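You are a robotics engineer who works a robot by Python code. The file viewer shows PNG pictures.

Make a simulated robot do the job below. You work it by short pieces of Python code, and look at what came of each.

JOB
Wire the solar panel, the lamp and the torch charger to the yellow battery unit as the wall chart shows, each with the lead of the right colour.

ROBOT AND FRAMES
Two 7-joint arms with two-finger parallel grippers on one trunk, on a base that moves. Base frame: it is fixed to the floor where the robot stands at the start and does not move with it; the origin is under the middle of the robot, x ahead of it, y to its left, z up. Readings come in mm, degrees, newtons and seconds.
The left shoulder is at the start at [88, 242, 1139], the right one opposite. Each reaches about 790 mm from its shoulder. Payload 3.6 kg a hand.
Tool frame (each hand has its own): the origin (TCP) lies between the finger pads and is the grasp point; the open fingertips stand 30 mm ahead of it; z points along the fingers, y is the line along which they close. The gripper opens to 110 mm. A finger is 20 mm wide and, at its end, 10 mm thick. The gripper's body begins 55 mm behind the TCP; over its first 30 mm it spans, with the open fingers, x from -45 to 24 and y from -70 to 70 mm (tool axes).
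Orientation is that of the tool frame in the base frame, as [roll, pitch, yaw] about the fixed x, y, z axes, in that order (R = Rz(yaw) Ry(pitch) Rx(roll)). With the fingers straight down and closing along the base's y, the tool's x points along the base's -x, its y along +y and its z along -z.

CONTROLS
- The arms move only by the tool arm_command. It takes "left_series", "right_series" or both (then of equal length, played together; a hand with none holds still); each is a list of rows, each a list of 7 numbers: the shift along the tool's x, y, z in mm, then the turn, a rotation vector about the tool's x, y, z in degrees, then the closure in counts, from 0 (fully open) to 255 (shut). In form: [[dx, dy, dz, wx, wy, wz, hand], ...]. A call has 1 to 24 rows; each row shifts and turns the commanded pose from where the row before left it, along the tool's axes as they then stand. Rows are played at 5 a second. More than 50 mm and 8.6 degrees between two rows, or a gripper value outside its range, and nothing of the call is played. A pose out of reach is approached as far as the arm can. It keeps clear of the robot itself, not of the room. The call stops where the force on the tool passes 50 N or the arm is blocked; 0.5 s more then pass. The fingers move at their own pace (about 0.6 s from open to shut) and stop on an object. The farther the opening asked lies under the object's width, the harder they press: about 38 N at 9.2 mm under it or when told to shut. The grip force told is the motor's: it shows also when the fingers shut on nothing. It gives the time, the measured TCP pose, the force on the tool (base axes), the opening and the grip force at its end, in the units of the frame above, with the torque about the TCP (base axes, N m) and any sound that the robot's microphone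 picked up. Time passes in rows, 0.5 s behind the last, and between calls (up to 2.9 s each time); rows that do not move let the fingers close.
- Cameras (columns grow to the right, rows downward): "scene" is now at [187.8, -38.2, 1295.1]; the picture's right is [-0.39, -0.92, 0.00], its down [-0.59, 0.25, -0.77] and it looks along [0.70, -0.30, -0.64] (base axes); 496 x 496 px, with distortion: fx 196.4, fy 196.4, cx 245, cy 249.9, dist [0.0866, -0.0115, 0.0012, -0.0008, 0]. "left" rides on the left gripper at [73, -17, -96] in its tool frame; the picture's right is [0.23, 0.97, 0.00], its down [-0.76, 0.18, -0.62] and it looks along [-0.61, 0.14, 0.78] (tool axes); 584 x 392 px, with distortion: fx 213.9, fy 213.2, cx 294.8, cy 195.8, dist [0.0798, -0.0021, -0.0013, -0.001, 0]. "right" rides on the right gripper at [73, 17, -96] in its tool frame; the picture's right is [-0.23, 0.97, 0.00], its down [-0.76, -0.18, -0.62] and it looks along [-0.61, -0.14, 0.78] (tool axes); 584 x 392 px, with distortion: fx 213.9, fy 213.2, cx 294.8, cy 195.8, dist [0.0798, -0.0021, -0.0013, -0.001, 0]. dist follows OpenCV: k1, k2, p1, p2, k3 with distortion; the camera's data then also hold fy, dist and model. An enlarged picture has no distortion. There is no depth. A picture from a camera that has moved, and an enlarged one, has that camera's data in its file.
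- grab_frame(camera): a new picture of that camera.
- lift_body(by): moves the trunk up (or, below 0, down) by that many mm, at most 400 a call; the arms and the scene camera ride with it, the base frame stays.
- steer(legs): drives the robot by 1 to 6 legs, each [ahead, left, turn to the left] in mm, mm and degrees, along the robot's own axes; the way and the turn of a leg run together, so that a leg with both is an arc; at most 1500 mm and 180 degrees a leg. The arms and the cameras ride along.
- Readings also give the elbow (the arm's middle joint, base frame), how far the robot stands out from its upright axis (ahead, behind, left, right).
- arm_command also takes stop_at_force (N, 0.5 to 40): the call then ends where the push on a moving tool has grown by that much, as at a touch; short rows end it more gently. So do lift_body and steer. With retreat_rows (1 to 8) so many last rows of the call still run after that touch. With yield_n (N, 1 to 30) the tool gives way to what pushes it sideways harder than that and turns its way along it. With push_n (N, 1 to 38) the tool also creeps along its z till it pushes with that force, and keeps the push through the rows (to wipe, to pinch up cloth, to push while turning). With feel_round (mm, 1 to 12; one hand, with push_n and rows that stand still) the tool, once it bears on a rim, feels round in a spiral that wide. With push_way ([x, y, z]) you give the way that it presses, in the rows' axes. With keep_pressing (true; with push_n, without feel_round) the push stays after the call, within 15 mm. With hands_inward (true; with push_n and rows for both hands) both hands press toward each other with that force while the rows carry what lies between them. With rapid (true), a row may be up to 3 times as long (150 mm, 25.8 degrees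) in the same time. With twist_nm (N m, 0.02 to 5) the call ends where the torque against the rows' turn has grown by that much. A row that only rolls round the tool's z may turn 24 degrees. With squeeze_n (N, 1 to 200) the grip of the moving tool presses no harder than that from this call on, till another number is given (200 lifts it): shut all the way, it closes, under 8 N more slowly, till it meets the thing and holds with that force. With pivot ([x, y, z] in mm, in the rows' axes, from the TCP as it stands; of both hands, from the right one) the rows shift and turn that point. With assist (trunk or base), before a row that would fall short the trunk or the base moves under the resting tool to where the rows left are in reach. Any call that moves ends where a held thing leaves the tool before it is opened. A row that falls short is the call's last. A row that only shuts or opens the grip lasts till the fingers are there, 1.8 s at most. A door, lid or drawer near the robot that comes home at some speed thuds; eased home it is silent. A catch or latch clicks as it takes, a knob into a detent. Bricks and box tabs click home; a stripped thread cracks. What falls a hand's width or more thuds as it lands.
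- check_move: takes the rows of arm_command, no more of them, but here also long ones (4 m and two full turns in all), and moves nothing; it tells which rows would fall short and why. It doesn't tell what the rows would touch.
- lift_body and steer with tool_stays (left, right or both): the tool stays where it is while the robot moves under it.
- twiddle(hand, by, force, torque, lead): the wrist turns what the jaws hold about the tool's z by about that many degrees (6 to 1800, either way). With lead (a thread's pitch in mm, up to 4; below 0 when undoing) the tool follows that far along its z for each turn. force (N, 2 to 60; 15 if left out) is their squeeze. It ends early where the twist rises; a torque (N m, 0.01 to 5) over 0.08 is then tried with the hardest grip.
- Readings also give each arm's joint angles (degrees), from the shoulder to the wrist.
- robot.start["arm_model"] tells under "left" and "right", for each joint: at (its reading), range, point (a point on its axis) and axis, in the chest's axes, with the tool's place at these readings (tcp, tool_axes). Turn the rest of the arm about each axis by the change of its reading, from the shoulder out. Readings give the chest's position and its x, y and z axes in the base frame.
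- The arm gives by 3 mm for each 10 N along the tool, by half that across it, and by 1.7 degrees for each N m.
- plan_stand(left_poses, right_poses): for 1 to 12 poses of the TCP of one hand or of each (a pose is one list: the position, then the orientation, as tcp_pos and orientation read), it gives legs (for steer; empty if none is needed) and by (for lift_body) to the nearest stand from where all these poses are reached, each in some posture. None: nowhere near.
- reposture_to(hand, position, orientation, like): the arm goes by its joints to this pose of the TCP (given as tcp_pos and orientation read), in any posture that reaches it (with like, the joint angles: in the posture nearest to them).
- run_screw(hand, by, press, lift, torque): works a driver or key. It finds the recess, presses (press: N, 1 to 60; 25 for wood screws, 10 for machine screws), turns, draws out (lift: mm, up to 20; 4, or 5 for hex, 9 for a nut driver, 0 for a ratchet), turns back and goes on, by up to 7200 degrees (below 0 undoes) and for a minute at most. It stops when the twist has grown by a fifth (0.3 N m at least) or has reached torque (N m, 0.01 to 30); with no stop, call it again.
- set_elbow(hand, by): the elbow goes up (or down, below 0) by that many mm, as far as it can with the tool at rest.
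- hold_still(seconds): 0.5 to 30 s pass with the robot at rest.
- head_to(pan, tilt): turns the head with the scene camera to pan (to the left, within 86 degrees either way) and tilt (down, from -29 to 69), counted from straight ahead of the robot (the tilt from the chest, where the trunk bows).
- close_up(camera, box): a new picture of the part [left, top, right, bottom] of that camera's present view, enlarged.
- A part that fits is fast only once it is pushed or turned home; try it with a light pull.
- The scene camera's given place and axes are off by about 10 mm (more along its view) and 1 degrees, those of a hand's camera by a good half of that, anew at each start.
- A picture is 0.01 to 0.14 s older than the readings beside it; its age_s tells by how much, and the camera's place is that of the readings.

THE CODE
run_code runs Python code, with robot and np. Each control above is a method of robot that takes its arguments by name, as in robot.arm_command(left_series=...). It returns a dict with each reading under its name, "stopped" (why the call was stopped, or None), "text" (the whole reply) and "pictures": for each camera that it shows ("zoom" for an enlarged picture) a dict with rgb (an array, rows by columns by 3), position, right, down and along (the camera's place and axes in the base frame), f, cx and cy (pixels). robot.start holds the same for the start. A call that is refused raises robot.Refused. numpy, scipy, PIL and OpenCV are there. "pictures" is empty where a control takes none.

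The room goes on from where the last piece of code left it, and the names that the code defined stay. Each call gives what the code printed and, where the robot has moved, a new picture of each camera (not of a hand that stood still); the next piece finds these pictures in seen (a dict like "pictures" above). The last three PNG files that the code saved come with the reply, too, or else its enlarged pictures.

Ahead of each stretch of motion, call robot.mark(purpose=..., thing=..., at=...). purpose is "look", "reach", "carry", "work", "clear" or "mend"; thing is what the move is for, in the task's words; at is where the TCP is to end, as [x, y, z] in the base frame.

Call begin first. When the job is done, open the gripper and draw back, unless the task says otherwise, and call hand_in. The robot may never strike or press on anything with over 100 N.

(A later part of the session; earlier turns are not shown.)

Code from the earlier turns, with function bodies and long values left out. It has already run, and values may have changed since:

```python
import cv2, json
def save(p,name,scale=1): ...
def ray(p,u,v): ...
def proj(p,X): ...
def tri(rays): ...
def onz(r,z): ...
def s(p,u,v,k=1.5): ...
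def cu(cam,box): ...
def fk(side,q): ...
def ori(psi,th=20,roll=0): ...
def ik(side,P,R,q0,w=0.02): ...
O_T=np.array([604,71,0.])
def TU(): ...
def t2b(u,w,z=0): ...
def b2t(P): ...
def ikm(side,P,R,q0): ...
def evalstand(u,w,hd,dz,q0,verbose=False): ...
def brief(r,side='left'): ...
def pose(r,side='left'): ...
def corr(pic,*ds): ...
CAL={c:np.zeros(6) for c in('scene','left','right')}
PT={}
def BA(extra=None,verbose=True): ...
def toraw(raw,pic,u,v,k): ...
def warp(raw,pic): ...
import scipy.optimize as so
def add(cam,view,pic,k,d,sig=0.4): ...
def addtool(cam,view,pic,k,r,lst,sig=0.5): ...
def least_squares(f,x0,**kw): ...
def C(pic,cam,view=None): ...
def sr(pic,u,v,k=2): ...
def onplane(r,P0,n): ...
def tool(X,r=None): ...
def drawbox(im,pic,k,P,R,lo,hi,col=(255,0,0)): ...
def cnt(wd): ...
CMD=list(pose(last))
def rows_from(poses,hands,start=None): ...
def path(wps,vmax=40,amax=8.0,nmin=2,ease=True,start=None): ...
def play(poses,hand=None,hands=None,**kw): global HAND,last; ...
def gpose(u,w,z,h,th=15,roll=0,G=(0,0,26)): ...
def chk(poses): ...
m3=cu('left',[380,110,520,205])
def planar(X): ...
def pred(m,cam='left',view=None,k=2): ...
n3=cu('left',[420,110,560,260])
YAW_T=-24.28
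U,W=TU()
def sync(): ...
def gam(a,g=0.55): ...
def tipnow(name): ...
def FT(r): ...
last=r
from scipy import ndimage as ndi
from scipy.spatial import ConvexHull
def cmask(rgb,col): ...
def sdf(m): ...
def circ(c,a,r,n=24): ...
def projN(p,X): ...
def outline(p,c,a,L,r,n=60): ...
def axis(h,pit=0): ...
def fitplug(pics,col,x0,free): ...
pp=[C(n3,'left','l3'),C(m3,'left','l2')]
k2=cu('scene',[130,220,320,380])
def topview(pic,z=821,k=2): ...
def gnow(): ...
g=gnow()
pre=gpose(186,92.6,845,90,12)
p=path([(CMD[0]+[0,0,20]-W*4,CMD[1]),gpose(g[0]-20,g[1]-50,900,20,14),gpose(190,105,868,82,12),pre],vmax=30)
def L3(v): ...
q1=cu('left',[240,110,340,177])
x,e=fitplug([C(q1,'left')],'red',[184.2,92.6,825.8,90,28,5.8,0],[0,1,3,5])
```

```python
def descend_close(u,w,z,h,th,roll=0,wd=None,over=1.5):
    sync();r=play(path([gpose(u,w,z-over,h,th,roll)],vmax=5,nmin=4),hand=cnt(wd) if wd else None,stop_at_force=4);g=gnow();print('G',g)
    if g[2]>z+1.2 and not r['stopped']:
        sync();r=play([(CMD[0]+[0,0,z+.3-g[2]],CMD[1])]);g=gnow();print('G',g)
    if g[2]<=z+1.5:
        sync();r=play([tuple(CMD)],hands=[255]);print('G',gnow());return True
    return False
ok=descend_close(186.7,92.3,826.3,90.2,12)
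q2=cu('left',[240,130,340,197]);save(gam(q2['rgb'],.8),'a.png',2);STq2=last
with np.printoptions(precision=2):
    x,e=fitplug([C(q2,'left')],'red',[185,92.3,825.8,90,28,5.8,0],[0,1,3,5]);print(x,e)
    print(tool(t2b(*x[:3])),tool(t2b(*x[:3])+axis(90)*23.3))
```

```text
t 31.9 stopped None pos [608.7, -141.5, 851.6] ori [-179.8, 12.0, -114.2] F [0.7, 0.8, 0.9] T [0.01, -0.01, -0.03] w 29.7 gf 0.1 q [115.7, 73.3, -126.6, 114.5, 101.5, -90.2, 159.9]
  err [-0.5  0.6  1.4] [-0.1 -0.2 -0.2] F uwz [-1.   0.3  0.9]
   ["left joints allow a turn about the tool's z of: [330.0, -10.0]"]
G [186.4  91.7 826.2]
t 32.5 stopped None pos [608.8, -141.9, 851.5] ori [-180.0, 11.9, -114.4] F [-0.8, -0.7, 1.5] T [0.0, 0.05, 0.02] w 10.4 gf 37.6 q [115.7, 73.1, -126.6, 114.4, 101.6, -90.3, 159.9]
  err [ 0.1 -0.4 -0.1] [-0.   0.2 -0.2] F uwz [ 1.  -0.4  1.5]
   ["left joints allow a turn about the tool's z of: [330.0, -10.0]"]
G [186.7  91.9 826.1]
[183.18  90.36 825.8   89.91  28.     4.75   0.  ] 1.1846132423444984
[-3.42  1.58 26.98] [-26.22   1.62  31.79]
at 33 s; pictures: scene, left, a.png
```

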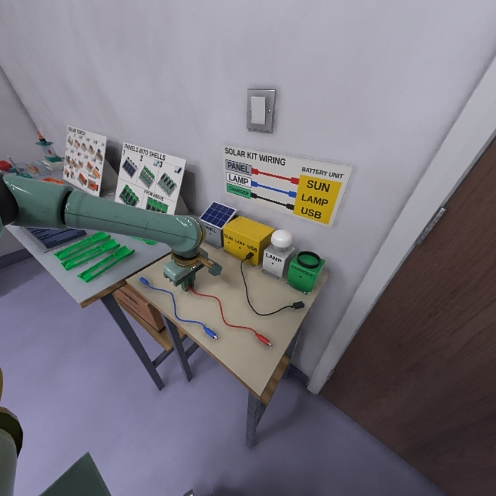

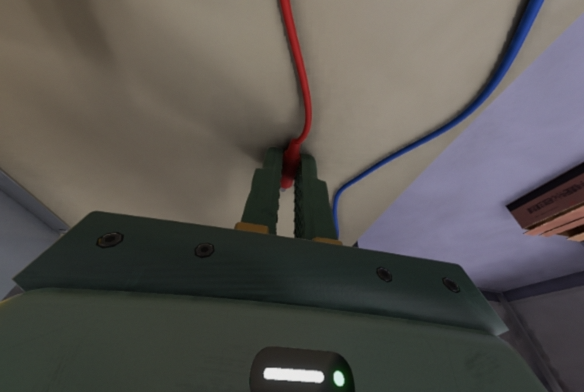

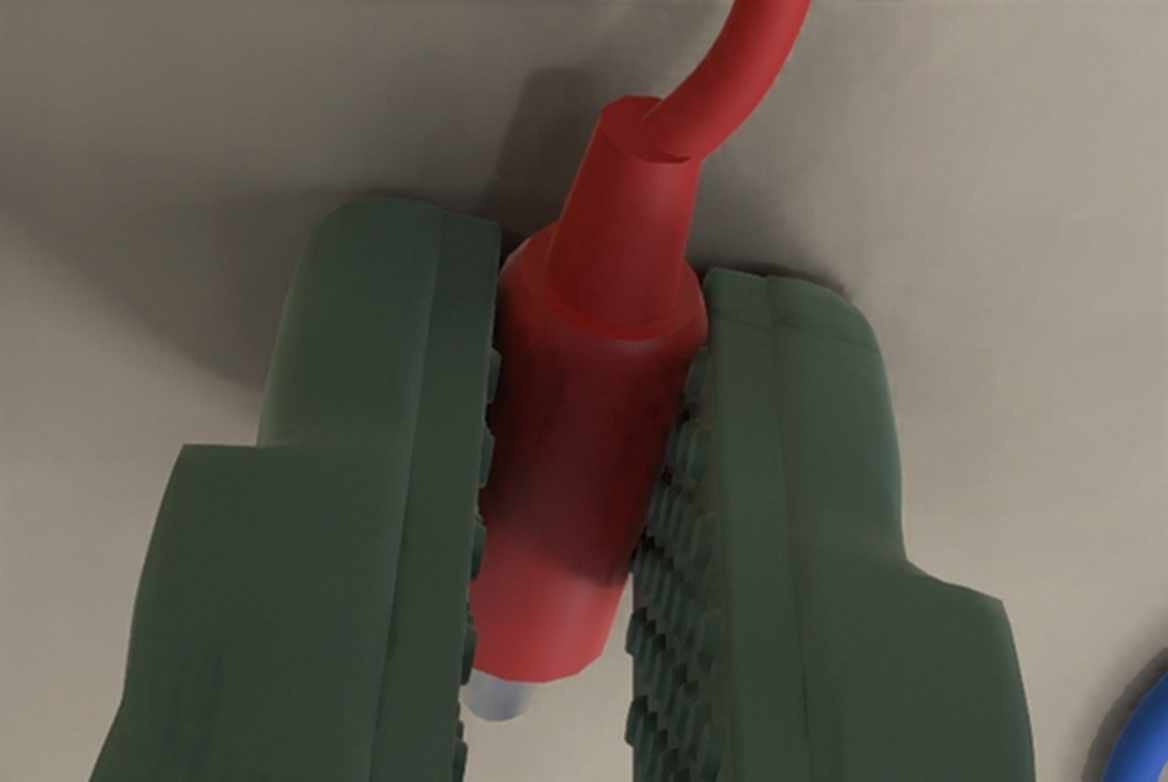

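```python
c1=C(q1,'left');c2=C(q2,'left')
a1,b1=onz(sr(c1,679,169),825.8),onz(sr(c1,535,731),825.8);a2,b2=onz(sr(c2,651,128),825.8),onz(sr(c2,497,695),825.8)
print(b2t(a1),b2t(b1),np.linalg.norm(a1-b1));print(b2t(a2),b2t(b2),np.linalg.norm(a2-b2),tool(a2),tool(b2))
TIP=tool(b2);S=b2t(PT['panel']);print(S)
sync();tg=gpose(S[0],S[1]-8,S[2],0,12,0,TIP)
p=path([gpose(178,94,845,88,12),gpose(105,135,862,50,12),gpose(S[0]+2,S[1]-50,S[2],6,12,0,TIP),tg],vmax=22,amax=7);print(len(p));chk(p)
```

```text
[208.9  92.  825.8] [163.9  91.8 825.8] 45.050114925535546
[208.2  91.2 825.8] [162.6  91.3 825.8] 45.572565705284546 [21.   0.7 21.8] [-23.6   0.7  31.2]
[ 77.2 299.2 864.4]
16
every row is in reach
at 33 s; pictures: scene
```

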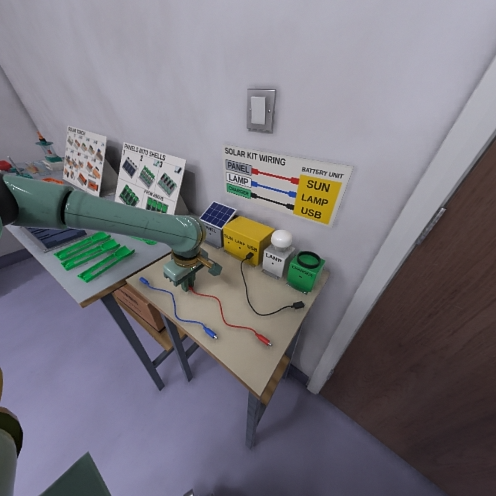

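```python
robot.mark(purpose='carry',thing='red lead, plug to the solar panel socket',at=L3(gpose(S[0],S[1]+9,S[2],0,12,0,TIP)[0]))
r=play(p);print(tipnow('panel'))
q3=cu('left',[235,137,345,211]);save(gam(q3['rgb'],.8),'a.png',2);pred(q3)
P,R=pose(last);c=C(q3,'left');TAIL=tool(a2,STq2);print(proj(c,P+R@TIP)*2,proj(c,P+R@TAIL)*2)
```

```text
t 36.1 stopped None pos [809.9, -105.7, 888.5] ori [180.0, 11.8, 155.9] F [-0.1, 0.2, -0.5] T [-0.02, 0.0, -0.02] w 10.4 gf 37.9 q [104.2, 58.8, -109.8, 58.0, 122.7, -76.3, 18.4]
  err [-0.6  2.  -1.5] [0.1 0.2 0.2] F uwz [-0.1 -0.2 -0.5]
   ["left joints allow a turn about the tool's z of: [190.0, -160.0]"]
[-1.6 -9.4 -1.6]
{'pR': (29, 107), 'panel': (470, 648), 'pL': (987, 305)}
[516.  555.1] [656.3  40.1]
at 36 s; pictures: scene, left, a.png
```

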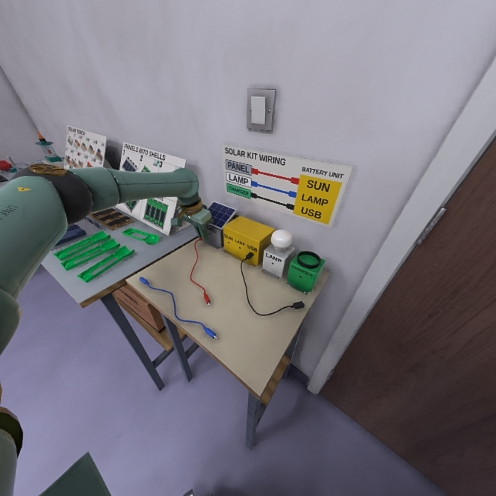

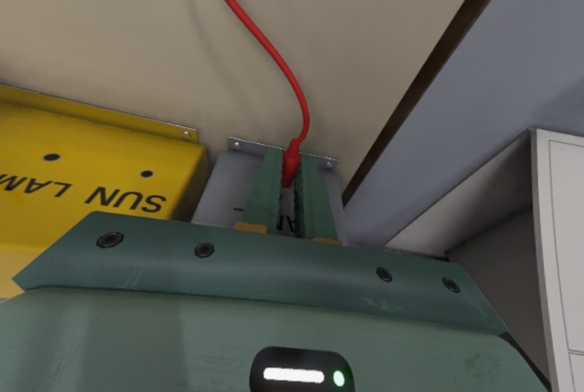

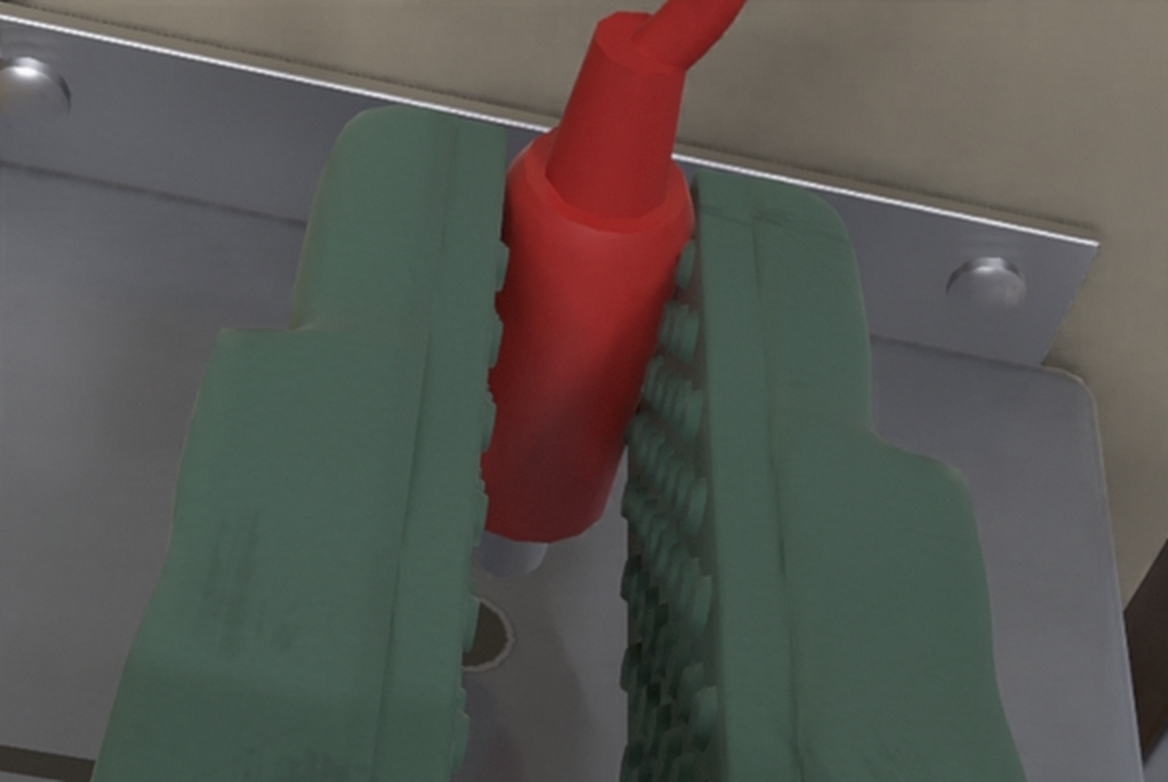

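```python
q4=cu('left',[35,105,255,195]);save(gam(q4['rgb'],.8),'a.png',2);pred(q4)
def sockc(pic,name,view=None,rad=14):
    c=C(pic,'left',view);p=proj(c,PT[name]);k=pic['f']/((PT[name]-c['position'])@c['along'])
    g=cv2.GaussianBlur(pic['rgb'].max(2).astype(np.float32),(0,0),.7);yy,xx=np.mgrid[:g.shape[0],:g.shape[1]]
    m=(xx-p[0])**2+(yy-p[1])**2<(6*k)**2;th=(np.percentile(g[m],4)+np.percentile(g[m],75))/2
    lab,n=ndi.label(m&(g<th));i=np.argmax(np.bincount(lab[lab>0]));y,x=ndi.center_of_mass(lab==i)
    return (x+.5)*2-.5,(y+.5)*2-.5
print(sockc(q4,'sun'),sockc(q4,'blamp'))
```

```text
{'bL': (780, 313), 'blamp': (83, 458), 'pR': (1061, 370), 'sun': (556, 541), 'kt2': (999, 49)}
(np.float64(555.8122529644269), np.float64(531.2312252964427)) (np.float64(80.00680272108843), np.float64(447.63605442176873))
at 36 s; pictures: a.png
```

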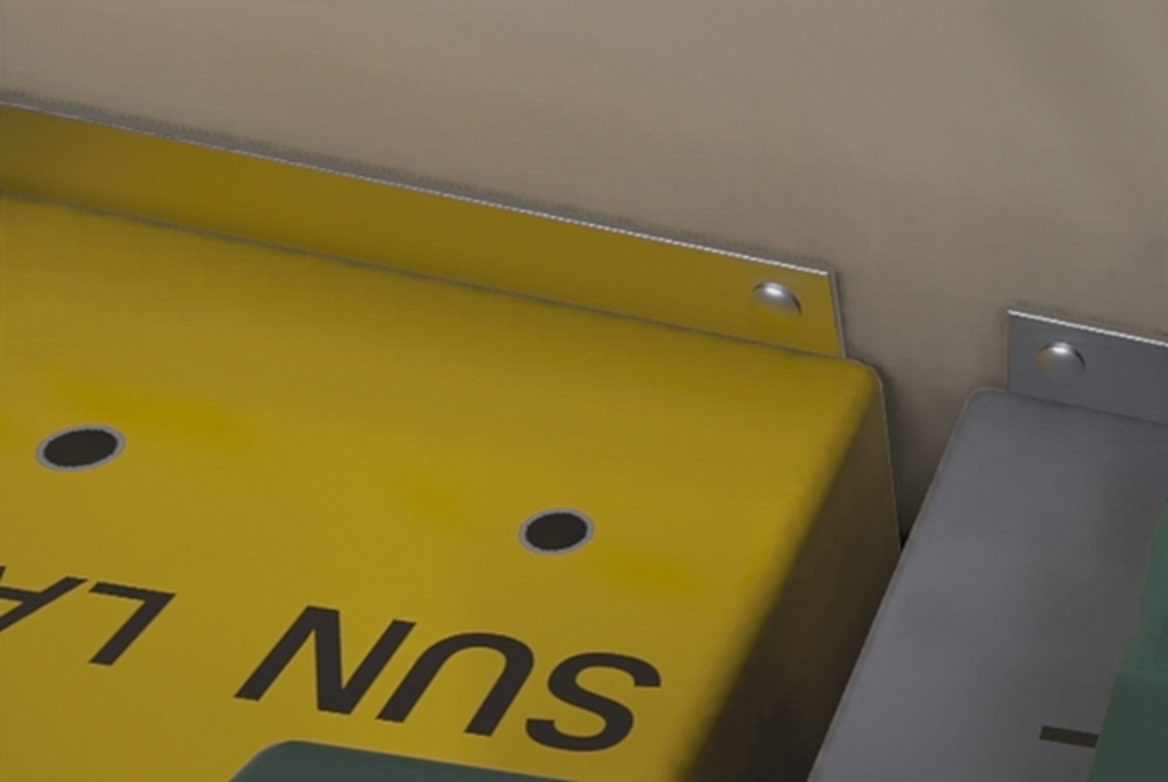

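```python
def locate(obs):
    # obs: list of (pic,name,(u,v)) at display scale 2 -> view correction
    def f(d):
        res=[(proj(corr(p,CAL['left'],d),PT[n])-(np.array(uv)+.5)/2)/(p['f']/205)/0.2 for p,n,uv in obs]
        return np.r_[np.concatenate(res),d/[1.2,1.2,1.2,.15,.15,.15]]
    s_=so.least_squares(f,np.zeros(6),jac='3-point',method='lm') if False else so.least_squares(f,np.zeros(6))
    with np.printoptions(precision=2): print('view',s_.x,'res',np.abs(s_.fun[:-6]).max())
    return s_.x
def truept(pic,d,Xt,uv=None):
    P,R=pose(last);c0=C(pic,'left');c=corr(pic,CAL['left'],d);X=P+R@Xt
    if uv is not None:
        o,dd=sr(c0,*uv);X=o+dd*((X-o)@dd)
    M0=np.array([c0['right'],c0['down'],c0['along']]);M=np.array([c['right'],c['down'],c['along']])
    return M.T@M0@(X-c0['position'])+c['position']
d=locate([(q4,'sun',sockc(q4,'sun')),(q4,'blamp',sockc(q4,'blamp')),(q4,'bL',(777,303)),(q4,'pR',(1061,361)),(q3,'pL',(987,287)),(q3,'panel',(471,634))])
off=b2t(truept(q3,d,TIP,(511,553)))-S;print(off,b2t(truept(q3,d,TAIL,(643,41)))-S)
q5=cu('scene',[185,210,230,255]);save(gam(q5['rgb'],.8),'a.png',2)
```

```text
view [-0.23  0.81  0.22 -0.15  0.05  0.03] res 1.1725385825485077
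[-1.5 -8.5 -0.9] [ -0.9 -53.8  -0.8]
at 36 s; pictures: a.png
```

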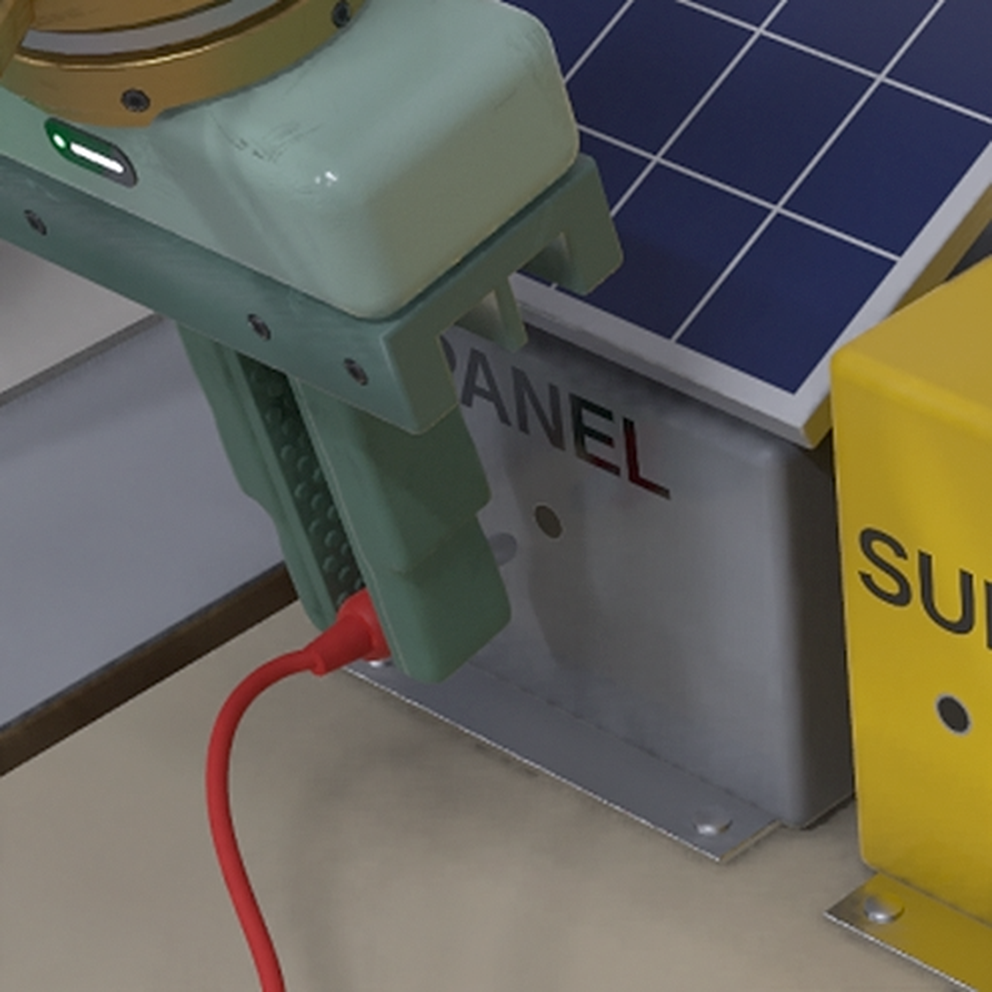

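```python
cs=C(q5,'scene','s1');print((proj(cs,t2b(*(S+off)))-proj(cs,PT['panel']))*2,'seen',(505-548,548-521))
def vec(o): return U*o[0]+W*o[1]+np.array([0,0,o[2]])
BIAS=off-tipnow('panel')
sync();r=play(path([(CMD[0]+vec(np.array([0,-2,-.1])-off),CMD[1])],vmax=3,ease=False),stop_at_force=4);print(tipnow('panel')+BIAS)
q6=cu('left',[235,137,345,211]);save(gam(q6['rgb'],.8),'a.png',2)
q7=cu('left',[35,105,255,195])
d=locate([(q7,'sun',sockc(q7,'sun')),(q7,'blamp',sockc(q7,'blamp'))]);print(b2t(truept(q6,d,TIP,(511,553)))-S)
```

```text
[-40.3  22.6] seen (-43, 27)
t 37.0 stopped None pos [815.6, -110.6, 889.4] ori [180.0, 11.8, 155.8] F [0.2, 0.6, -0.1] T [0.0, 0.03, 0.02] w 10.4 gf 38.4 q [103.7, 57.2, -109.4, 55.7, 123.4, -76.7, 17.7]
  err [ 0.4 -0.9  0.1] [ 0.   0.  -0.1] F uwz [-0.6 -0.1 -0.1]
   ["left joints allow a turn about the tool's z of: [190.0, -160.0]"]
[ 0.7 -1.2  0. ]
view [ 0.94 -0.23  0.32  0.01  0.04 -0.01] res 0.19231765490219702
[ 0.7 -1.7 -0.6]
at 37 s; pictures: scene, left, a.png
```

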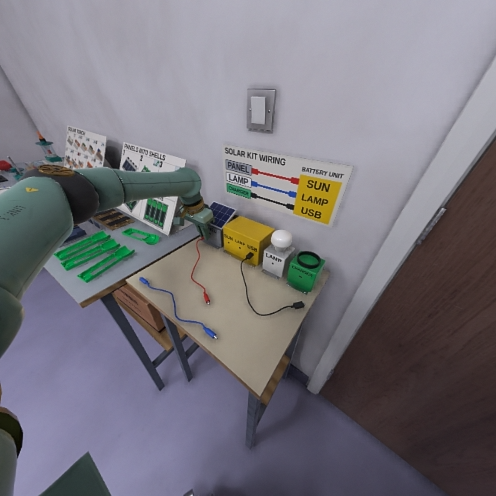

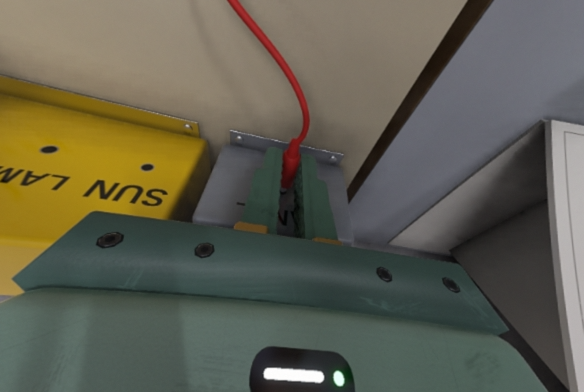

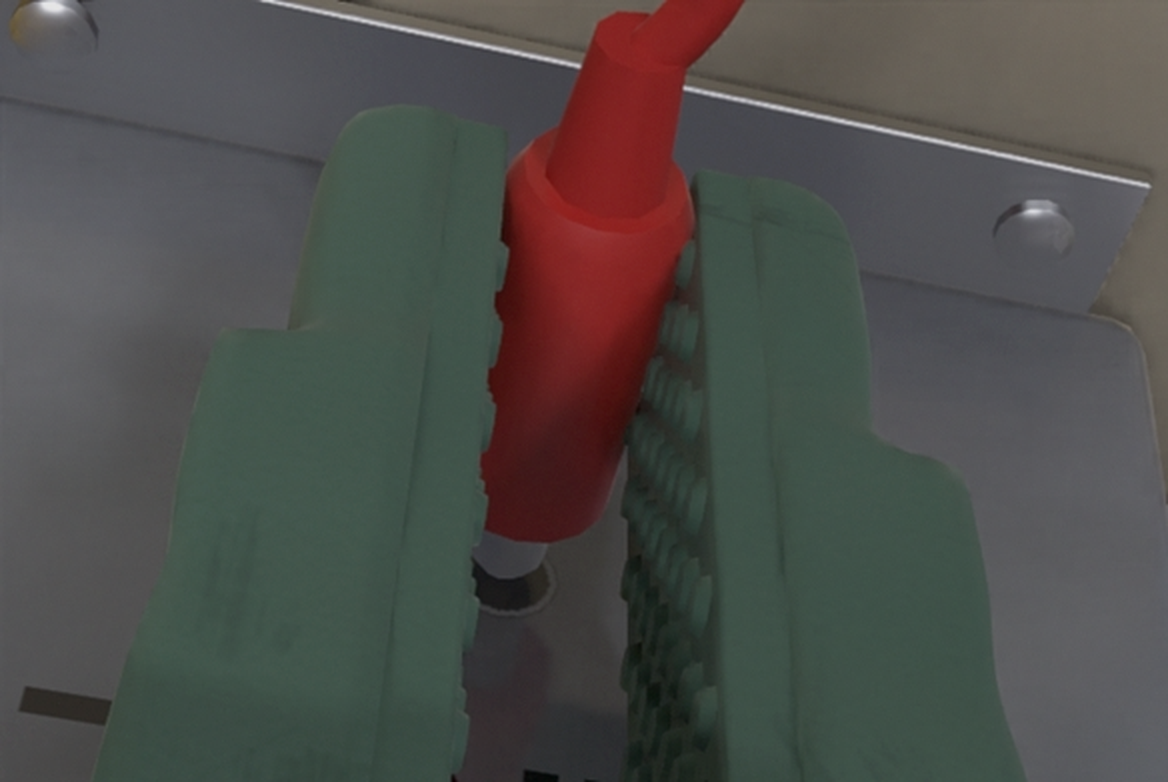

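```python
def insert(off,name,thing,depth=14.5,F=18):
    sync();P0=CMD[0];lat=vec([-off[0],0,-off[2]])
    robot.mark(purpose='work',thing=thing,at=L3(P0+lat+W*(9-off[1])))
    tot=depth-off[1];n=int(np.ceil((tot-1)/2.2))
    ps=[(P0+lat+W*s_,CMD[1]) for s_ in np.r_[1,1+(tot-1)*np.arange(1,n+1)/n]]
    r=play(ps,stop_at_force=F);FT(r);print('tip',tipnow(name)+BIAS);return r
r=insert([0.5,-1.7,-0.7],'panel','red lead, plug into the solar panel socket')
q6=cu('left',[235,137,345,211]);save(gam(q6['rgb'],.8),'a.png',2)
```

```text
t 38.9 stopped None pos [825.2, -114.8, 891.2] ori [179.9, 10.9, 155.7] F [-14.0, 3.9, 0.0] T [0.06, 0.3, -0.05] w 10.4 gf 37.7 q [102.1, 53.1, -108.1, 48.5, 125.8, -78.9, 15.3]
  err [-5.4  2.   1.1] [ 0.5  0.8 -0.1] F uwz [  2.2 -14.4   0. ]
   ["left joints allow a turn about the tool's z of: [190.0, -170.0]", 'heard: snap']
F uwz [  2.2  -14.37   0.  ] T uwz [-0.3  -0.07 -0.05]
tip [0.6 8.8 1.3]
at 39 s; pictures: scene, left, a.png
```

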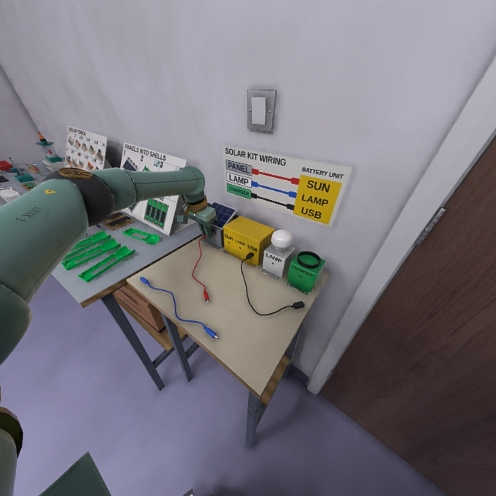

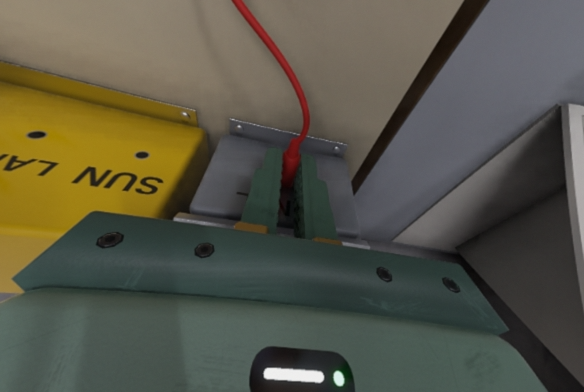

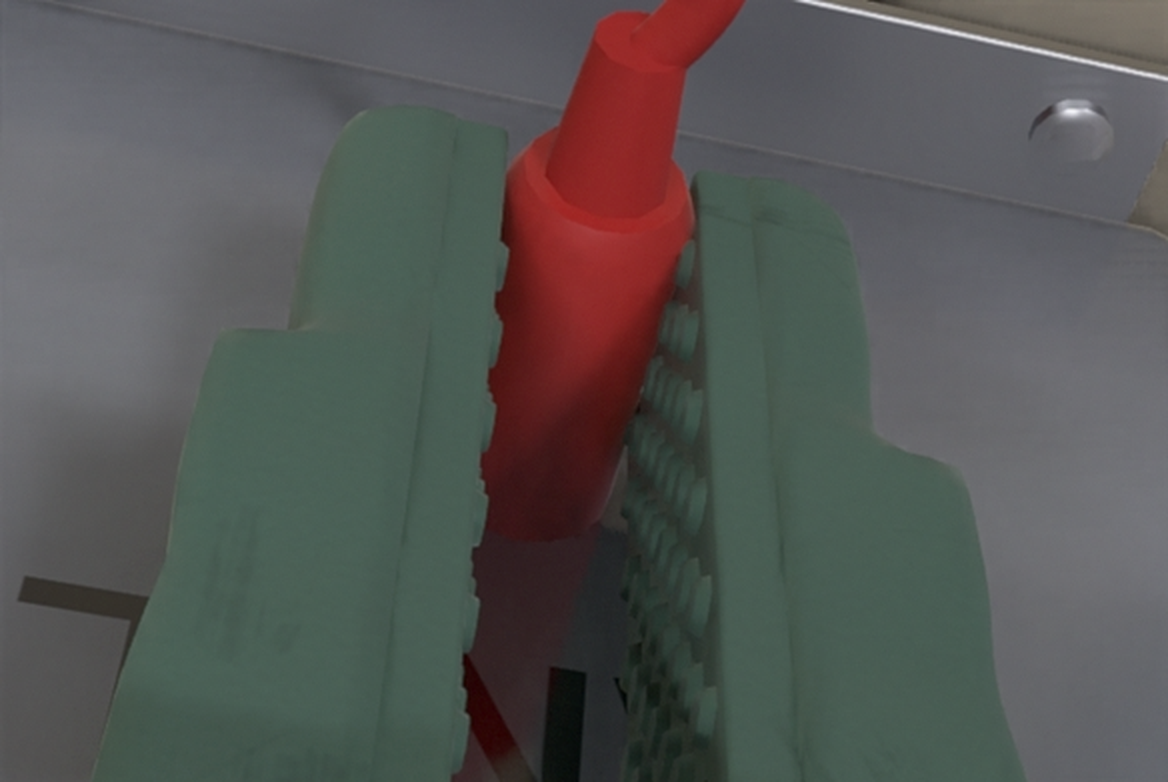

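```python
def pull(name,Ft=3.0):
    t0=tipnow(name);Fw=W@last['left_ft_force'];sync();d=(Ft-Fw)/2.42
    r=play(path([(CMD[0]-W*d,CMD[1])],vmax=2.5,ease=False));FT(r);print('pulled',d,'moved',tipnow(name)-t0);return r
r=pull('panel')
k2=cu('scene',[130,220,320,380]);save(topview(C(k2,'scene','s1'),825),'b.png')
k3=cu('scene',[185,275,230,320]);save(gam(k3['rgb'],.8),'a.png',2)
```

```text
t 39.8 stopped None pos [824.8, -114.9, 890.8] ori [180.0, 12.0, 156.0] F [2.2, 1.5, 0.2] T [0.06, -0.05, 0.07] w 10.4 gf 37.7 q [102.8, 55.0, -108.3, 52.0, 124.0, -77.3, 16.7]
  err [ 6.1 -3.1 -0.4] [-0.5 -1.   0.3] F uwz [-2.3  1.4  0.2]
   ["left joints allow a turn about the tool's z of: [190.0, -160.0]"]
F uwz [-2.27  1.39  0.2 ] T uwz [0.02 0.08 0.07]
pulled 7.175752599079433 moved [0.2 0.2 0.2]
at 40 s; pictures: scene, b.png, a.png
```

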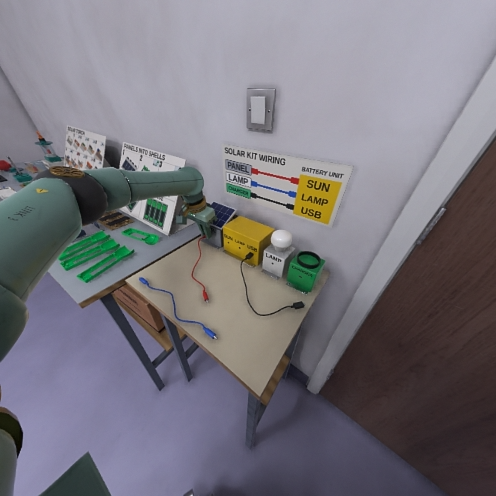

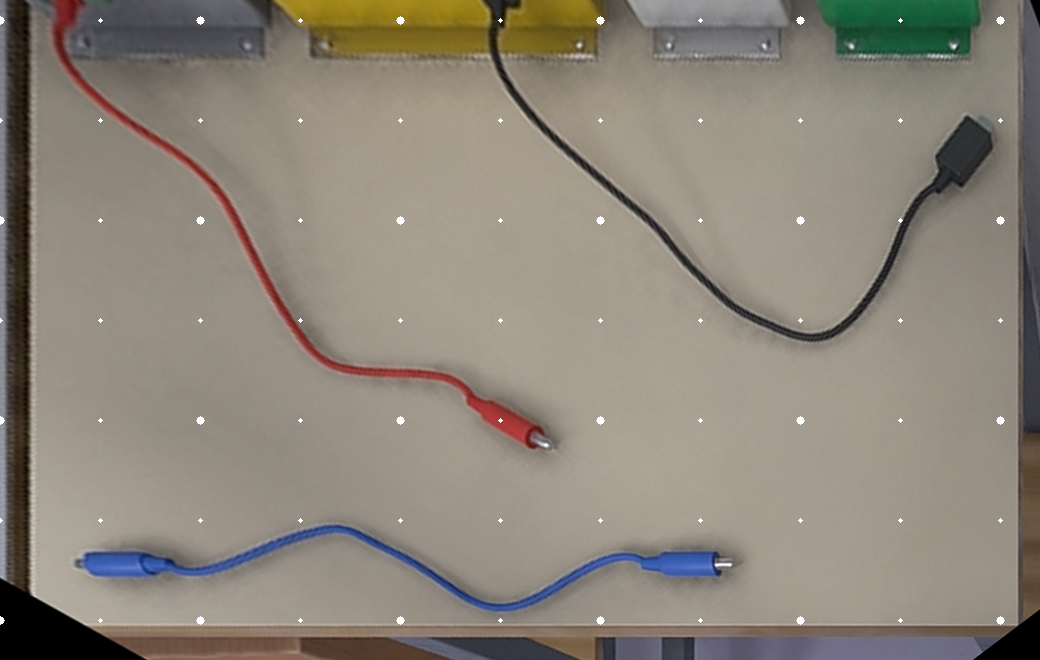

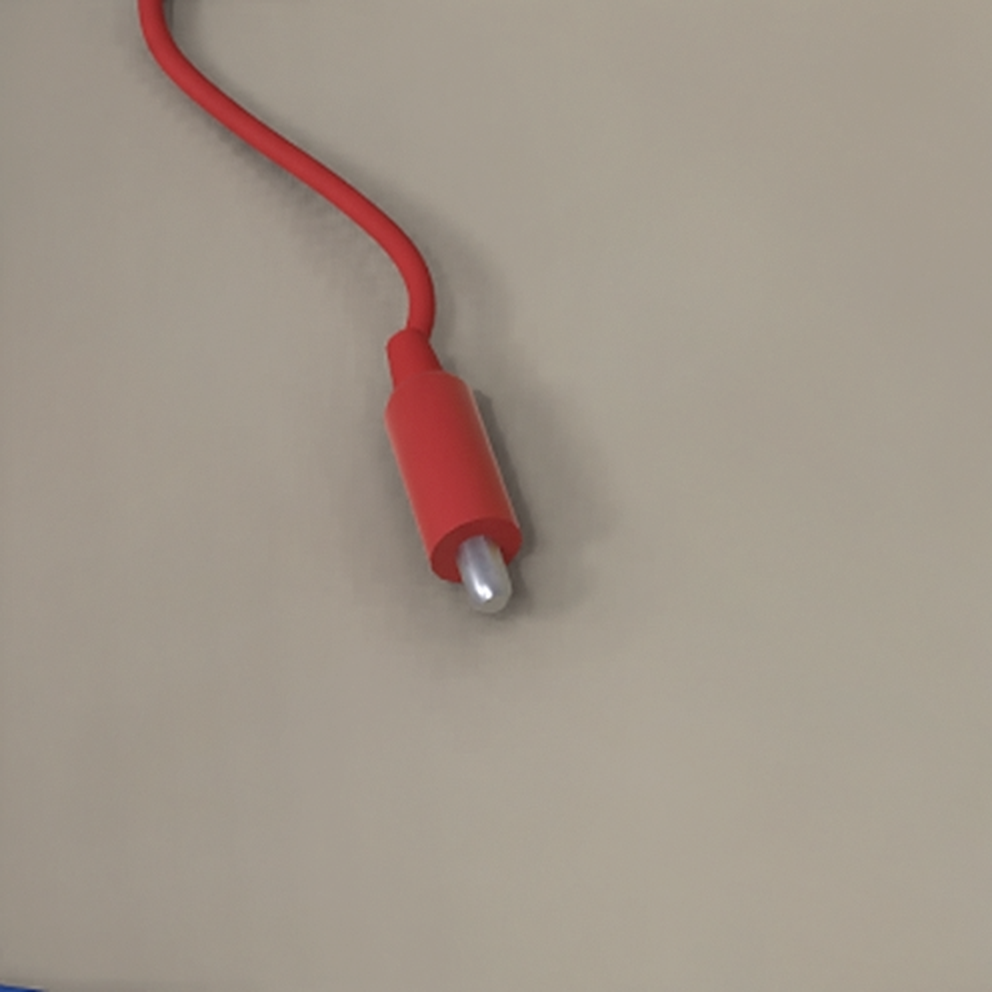

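```python
r=pull('panel',3.2)
x,e=fitplug([C(k3,'scene','s1')],'red',[256,98,825.8,-122,28,5.8,0],[0,1,3,5]);print(x,e)
def behind(x,dd):
    a=np.radians(x[3]);return x[0]+np.sin(a)*dd,x[1]-np.cos(a)*dd
sync();g=gnow();gu,gw=behind(x,1.5);h=x[3]
p=path([(CMD[0]+[0,0,20]-W*5,CMD[1]),gpose(g[0]+25,g[1]-50,900,-25,12),gpose(gu-12,gw+12,866,h+10,12),gpose(gu,gw,845,h,12)],vmax=30)
print(len(p));chk(p+[gpose(gu,gw,826,h,12)])
```

```text
t 40.4 stopped None pos [824.7, -114.9, 890.7] ori [180.0, 12.1, 156.0] F [7.0, 1.1, -4.1] T [0.03, -0.11, 0.08] w 10.4 gf 38.1 q [102.9, 55.3, -108.3, 52.5, 123.8, -77.1, 16.9]
  err [ 0.6 -0.3 -0.1] [-0.  -0.1  0. ] F uwz [-3.9  5.9 -4.1]
   ["left joints allow a turn about the tool's z of: [190.0, -160.0]"]
F uwz [-3.88  5.93 -4.1 ] T uwz [0.09 0.07 0.08]
pulled 0.748508753675889 moved [ 0. -0. -0.]
[ 255.9   97.7  825.8 -120.1   28.     5.6    0. ] 0.4249464087816543
18
every row is in reach
at 40 s; pictures: scene
```

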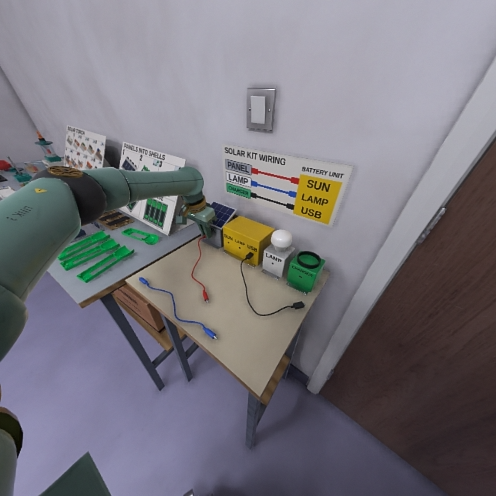

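```python
def release(thing,wd=30):
    sync();robot.mark(purpose='clear',thing=thing,at=L3(CMD[0]+[0,0,20]))
    r=play([tuple(CMD)],hands=[cnt(wd)]);sync();return r
release('red lead, plug in the solar panel')
robot.mark(purpose='reach',thing='red lead, second plug',at=L3(gpose(gu,gw,826.3,h,12)[0]))
r=play(p);print(gnow())
q1=cu('left',[240,110,340,177]);save(gam(q1['rgb'],.8),'a.png',2)
x,e=fitplug([C(q1,'left')],'red',x,[0,1,3,5]);print(x,e)
```

```text
t 41.9 stopped None pos [824.4, -116.4, 890.4] ori [179.8, 12.0, 156.1] F [0.6, -0.1, 0.4] T [-0.01, -0.02, -0.02] w 30.6 gf 0.1 q [102.7, 54.9, -108.2, 51.9, 124.0, -77.2, 16.9]
  err [-0.3 -1.5 -0.3] [0.2 0.  0.1] F uwz [-0.2  0.6  0.4]
   ["left joints allow a turn about the tool's z of: [190.0, -160.0]"]
t 45.8 stopped None pos [590.5, -194.4, 872.5] ori [180.0, 12.0, 35.2] F [-0.1, 0.0, -0.3] T [0.01, -0.01, -0.02] w 30.6 gf 0.1 q [100.1, 74.1, -103.5, 108.0, 124.5, -90.4, -62.9]
  err [-3.   4.1  2.1] [-0.  -0.  -0.4] F uwz [ 0.  -0.1 -0.3]
   ["left joints allow a turn about the tool's z of: [110.0, -240.0]"]
[252.1  94.1 847.1]
[ 255.5   98.1  825.8 -120.2   28.     5.8    0. ] 0.3192290784530111
at 46 s; pictures: scene, left, a.png
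```

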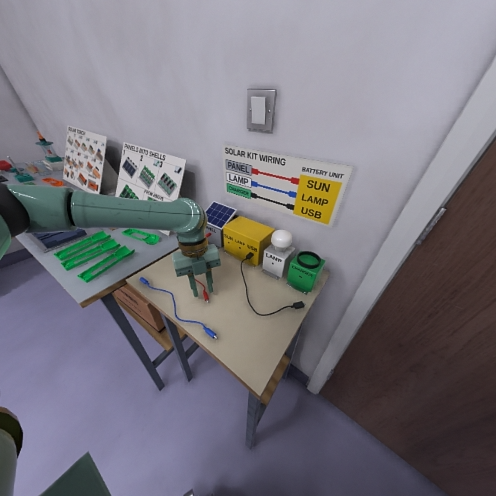

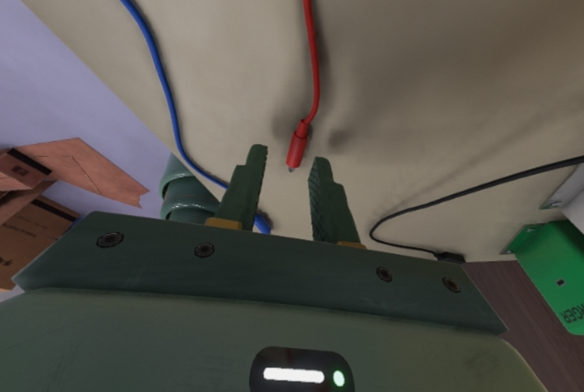

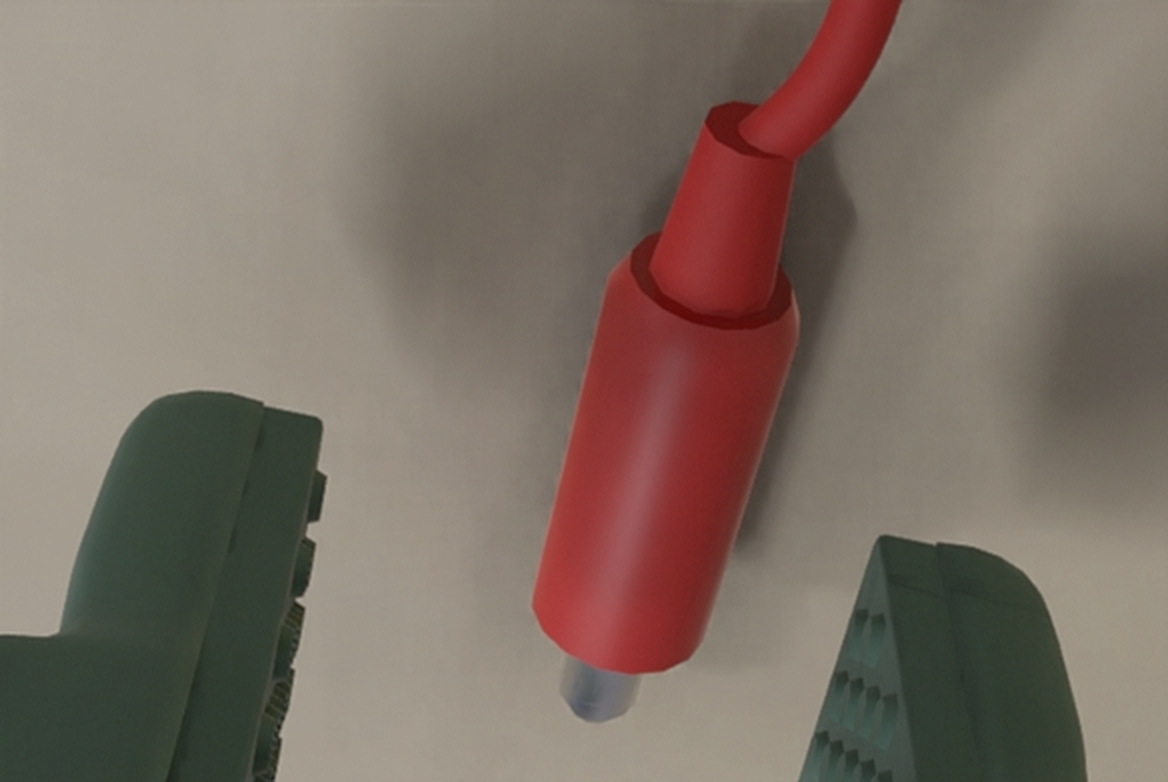

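```python
gu,gw=behind(x,1.5)
ok=descend_close(gu,gw,826.3,x[3],12,over=1.2)
q2=cu('left',[240,130,340,197]);save(gam(q2['rgb'],.8),'a.png',2);STq2=last
```

```text
t 47.8 stopped stopped in row 6 (left hand): the force on the tool changed by as much as was asked; the commanded pose now lies on the row's line, as far along as the tool got pos [593.7, -197.0, 851.1] ori [179.9, 12.3, 35.5] F [-0.5, 0.6, 1.7] T [0.07, 0.0, -0.01] w 30.6 gf 0.3 q [97.1, 72.3, -103.8, 105.9, 122.0, -86.9, -64.8]
  err [-0.3  1.2  0.6] [-0.3  0.2  0. ] F uwz [-0.3 -0.7  1.7]
   ["left joints allow a turn about the tool's z of: [110.0, -240.0]", "stopped in row 6 (left hand): the force on the tool changed by as much as was asked; the commanded pose now lies on the row's line, as far along as the tool got"]
G [253.3  98.1 825.7]
t 48.4 stopped None pos [594.2, -197.3, 851.1] ori [179.9, 12.3, 35.5] F [-0.2, -0.2, 0.3] T [-0.01, 0.01, 0.0] w 10.5 gf 38.0 q [97.1, 72.2, -103.8, 105.7, 122.1, -86.9, -64.8]
  err [ 0.5 -0.3  0. ] [0. 0. 0.] F uwz [ 0.3 -0.1  0.3]
   ["left joints allow a turn about the tool's z of: [110.0, -240.0]"]
G [253.4  98.6 825.7]
at 48 s; pictures: scene, left, a.png
```

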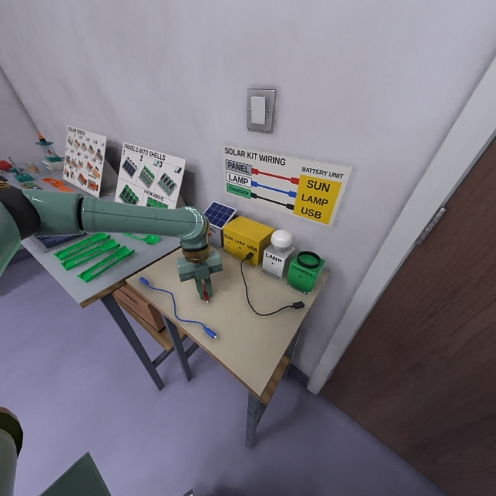

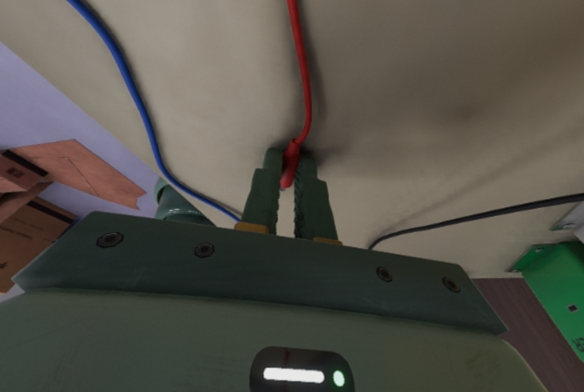

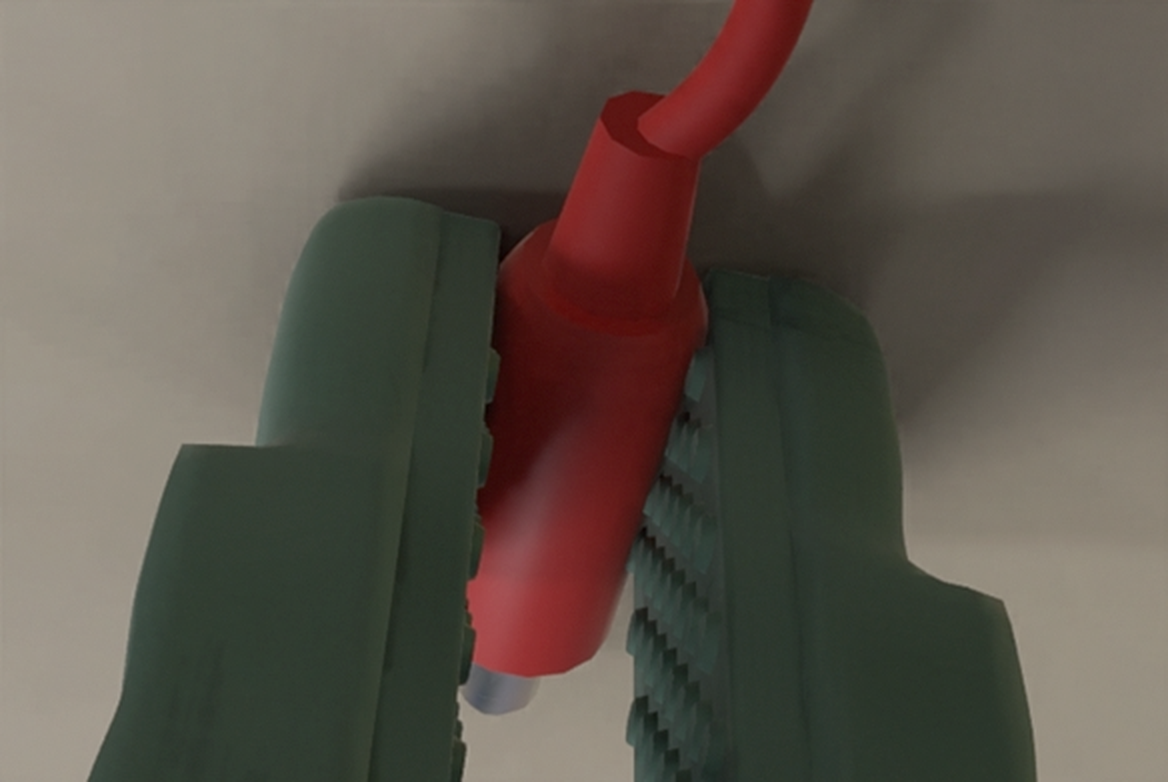

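```python
c2=C(q2,'left');a2,b2=onz(sr(c2,650,125),825.8),onz(sr(c2,497,689),825.8)
print(np.linalg.norm(a2-b2),tool(a2),tool(b2));TIP=tool(b2);TAIL=tool(a2)
S=b2t(PT['sun'])
sync();tg=gpose(S[0],S[1]-8,S[2],0,12.2,0,TIP)
p=path([gpose(250,104,845,-115,12),gpose(215,170,862,-50,12),gpose(S[0]+3,S[1]-45,S[2],-5,12,0,TIP),tg],vmax=22,amax=7.5);print(len(p))
robot.mark(purpose='carry',thing='red lead, plug to the battery unit SUN socket',at=L3(gpose(S[0],S[1]+9,S[2],0,12,0,TIP)[0]))
r=play(p);print(tipnow('sun'))
q3=cu('left',[235,137,345,211]);save(gam(q3['rgb'],.8),'a.png',2);pred(q3)
P,R=pose(last);c=C(q3,'left');print(proj(c,P+R@TIP)*2,proj(c,P+R@TAIL)*2)
q4=cu('left',[35,85,255,215]);save(gam(q4['rgb'],.8),'b.png',2);pred(q4)
q5=cu('left',[315,130,485,230]);save(gam(q5['rgb'],.8),'c.png',2);pred(q5)
```

```text
44.8732776329025 [21.7  0.3 21.2] [-22.2   0.2  30.7]
19
t 52.7 stopped None pos [772.4, -193.3, 888.8] ori [179.4, 12.1, 155.7] F [-0.7, -0.9, 0.0] T [0.01, 0.0, 0.02] w 10.4 gf 37.8 q [104.8, 58.1, -107.8, 76.0, 112.8, -76.5, 39.3]
  err [-0.5 -0.  -1.1] [ 0.6 -0.2  0.1] F uwz [ 1.1 -0.3  0. ]
   ["left joints allow a turn about the tool's z of: [210.0, -140.0]"]
[-0.1 -8.5 -1.1]
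{'bL': (702, 200), 'pR': (1146, 288), 'sun': (506, 612)}
[529.7 526.8] [675.8  13.4]
{'bR': (517, 233), 'blamp': (922, 580), 'lL': (154, 165), 'usb': (477, 505)}
{'pR': (205, 276), 'panel': (558, 634), 'pL': (782, 394)}
at 53 s; pictures: scene, left, a.png, b.png, c.png
```

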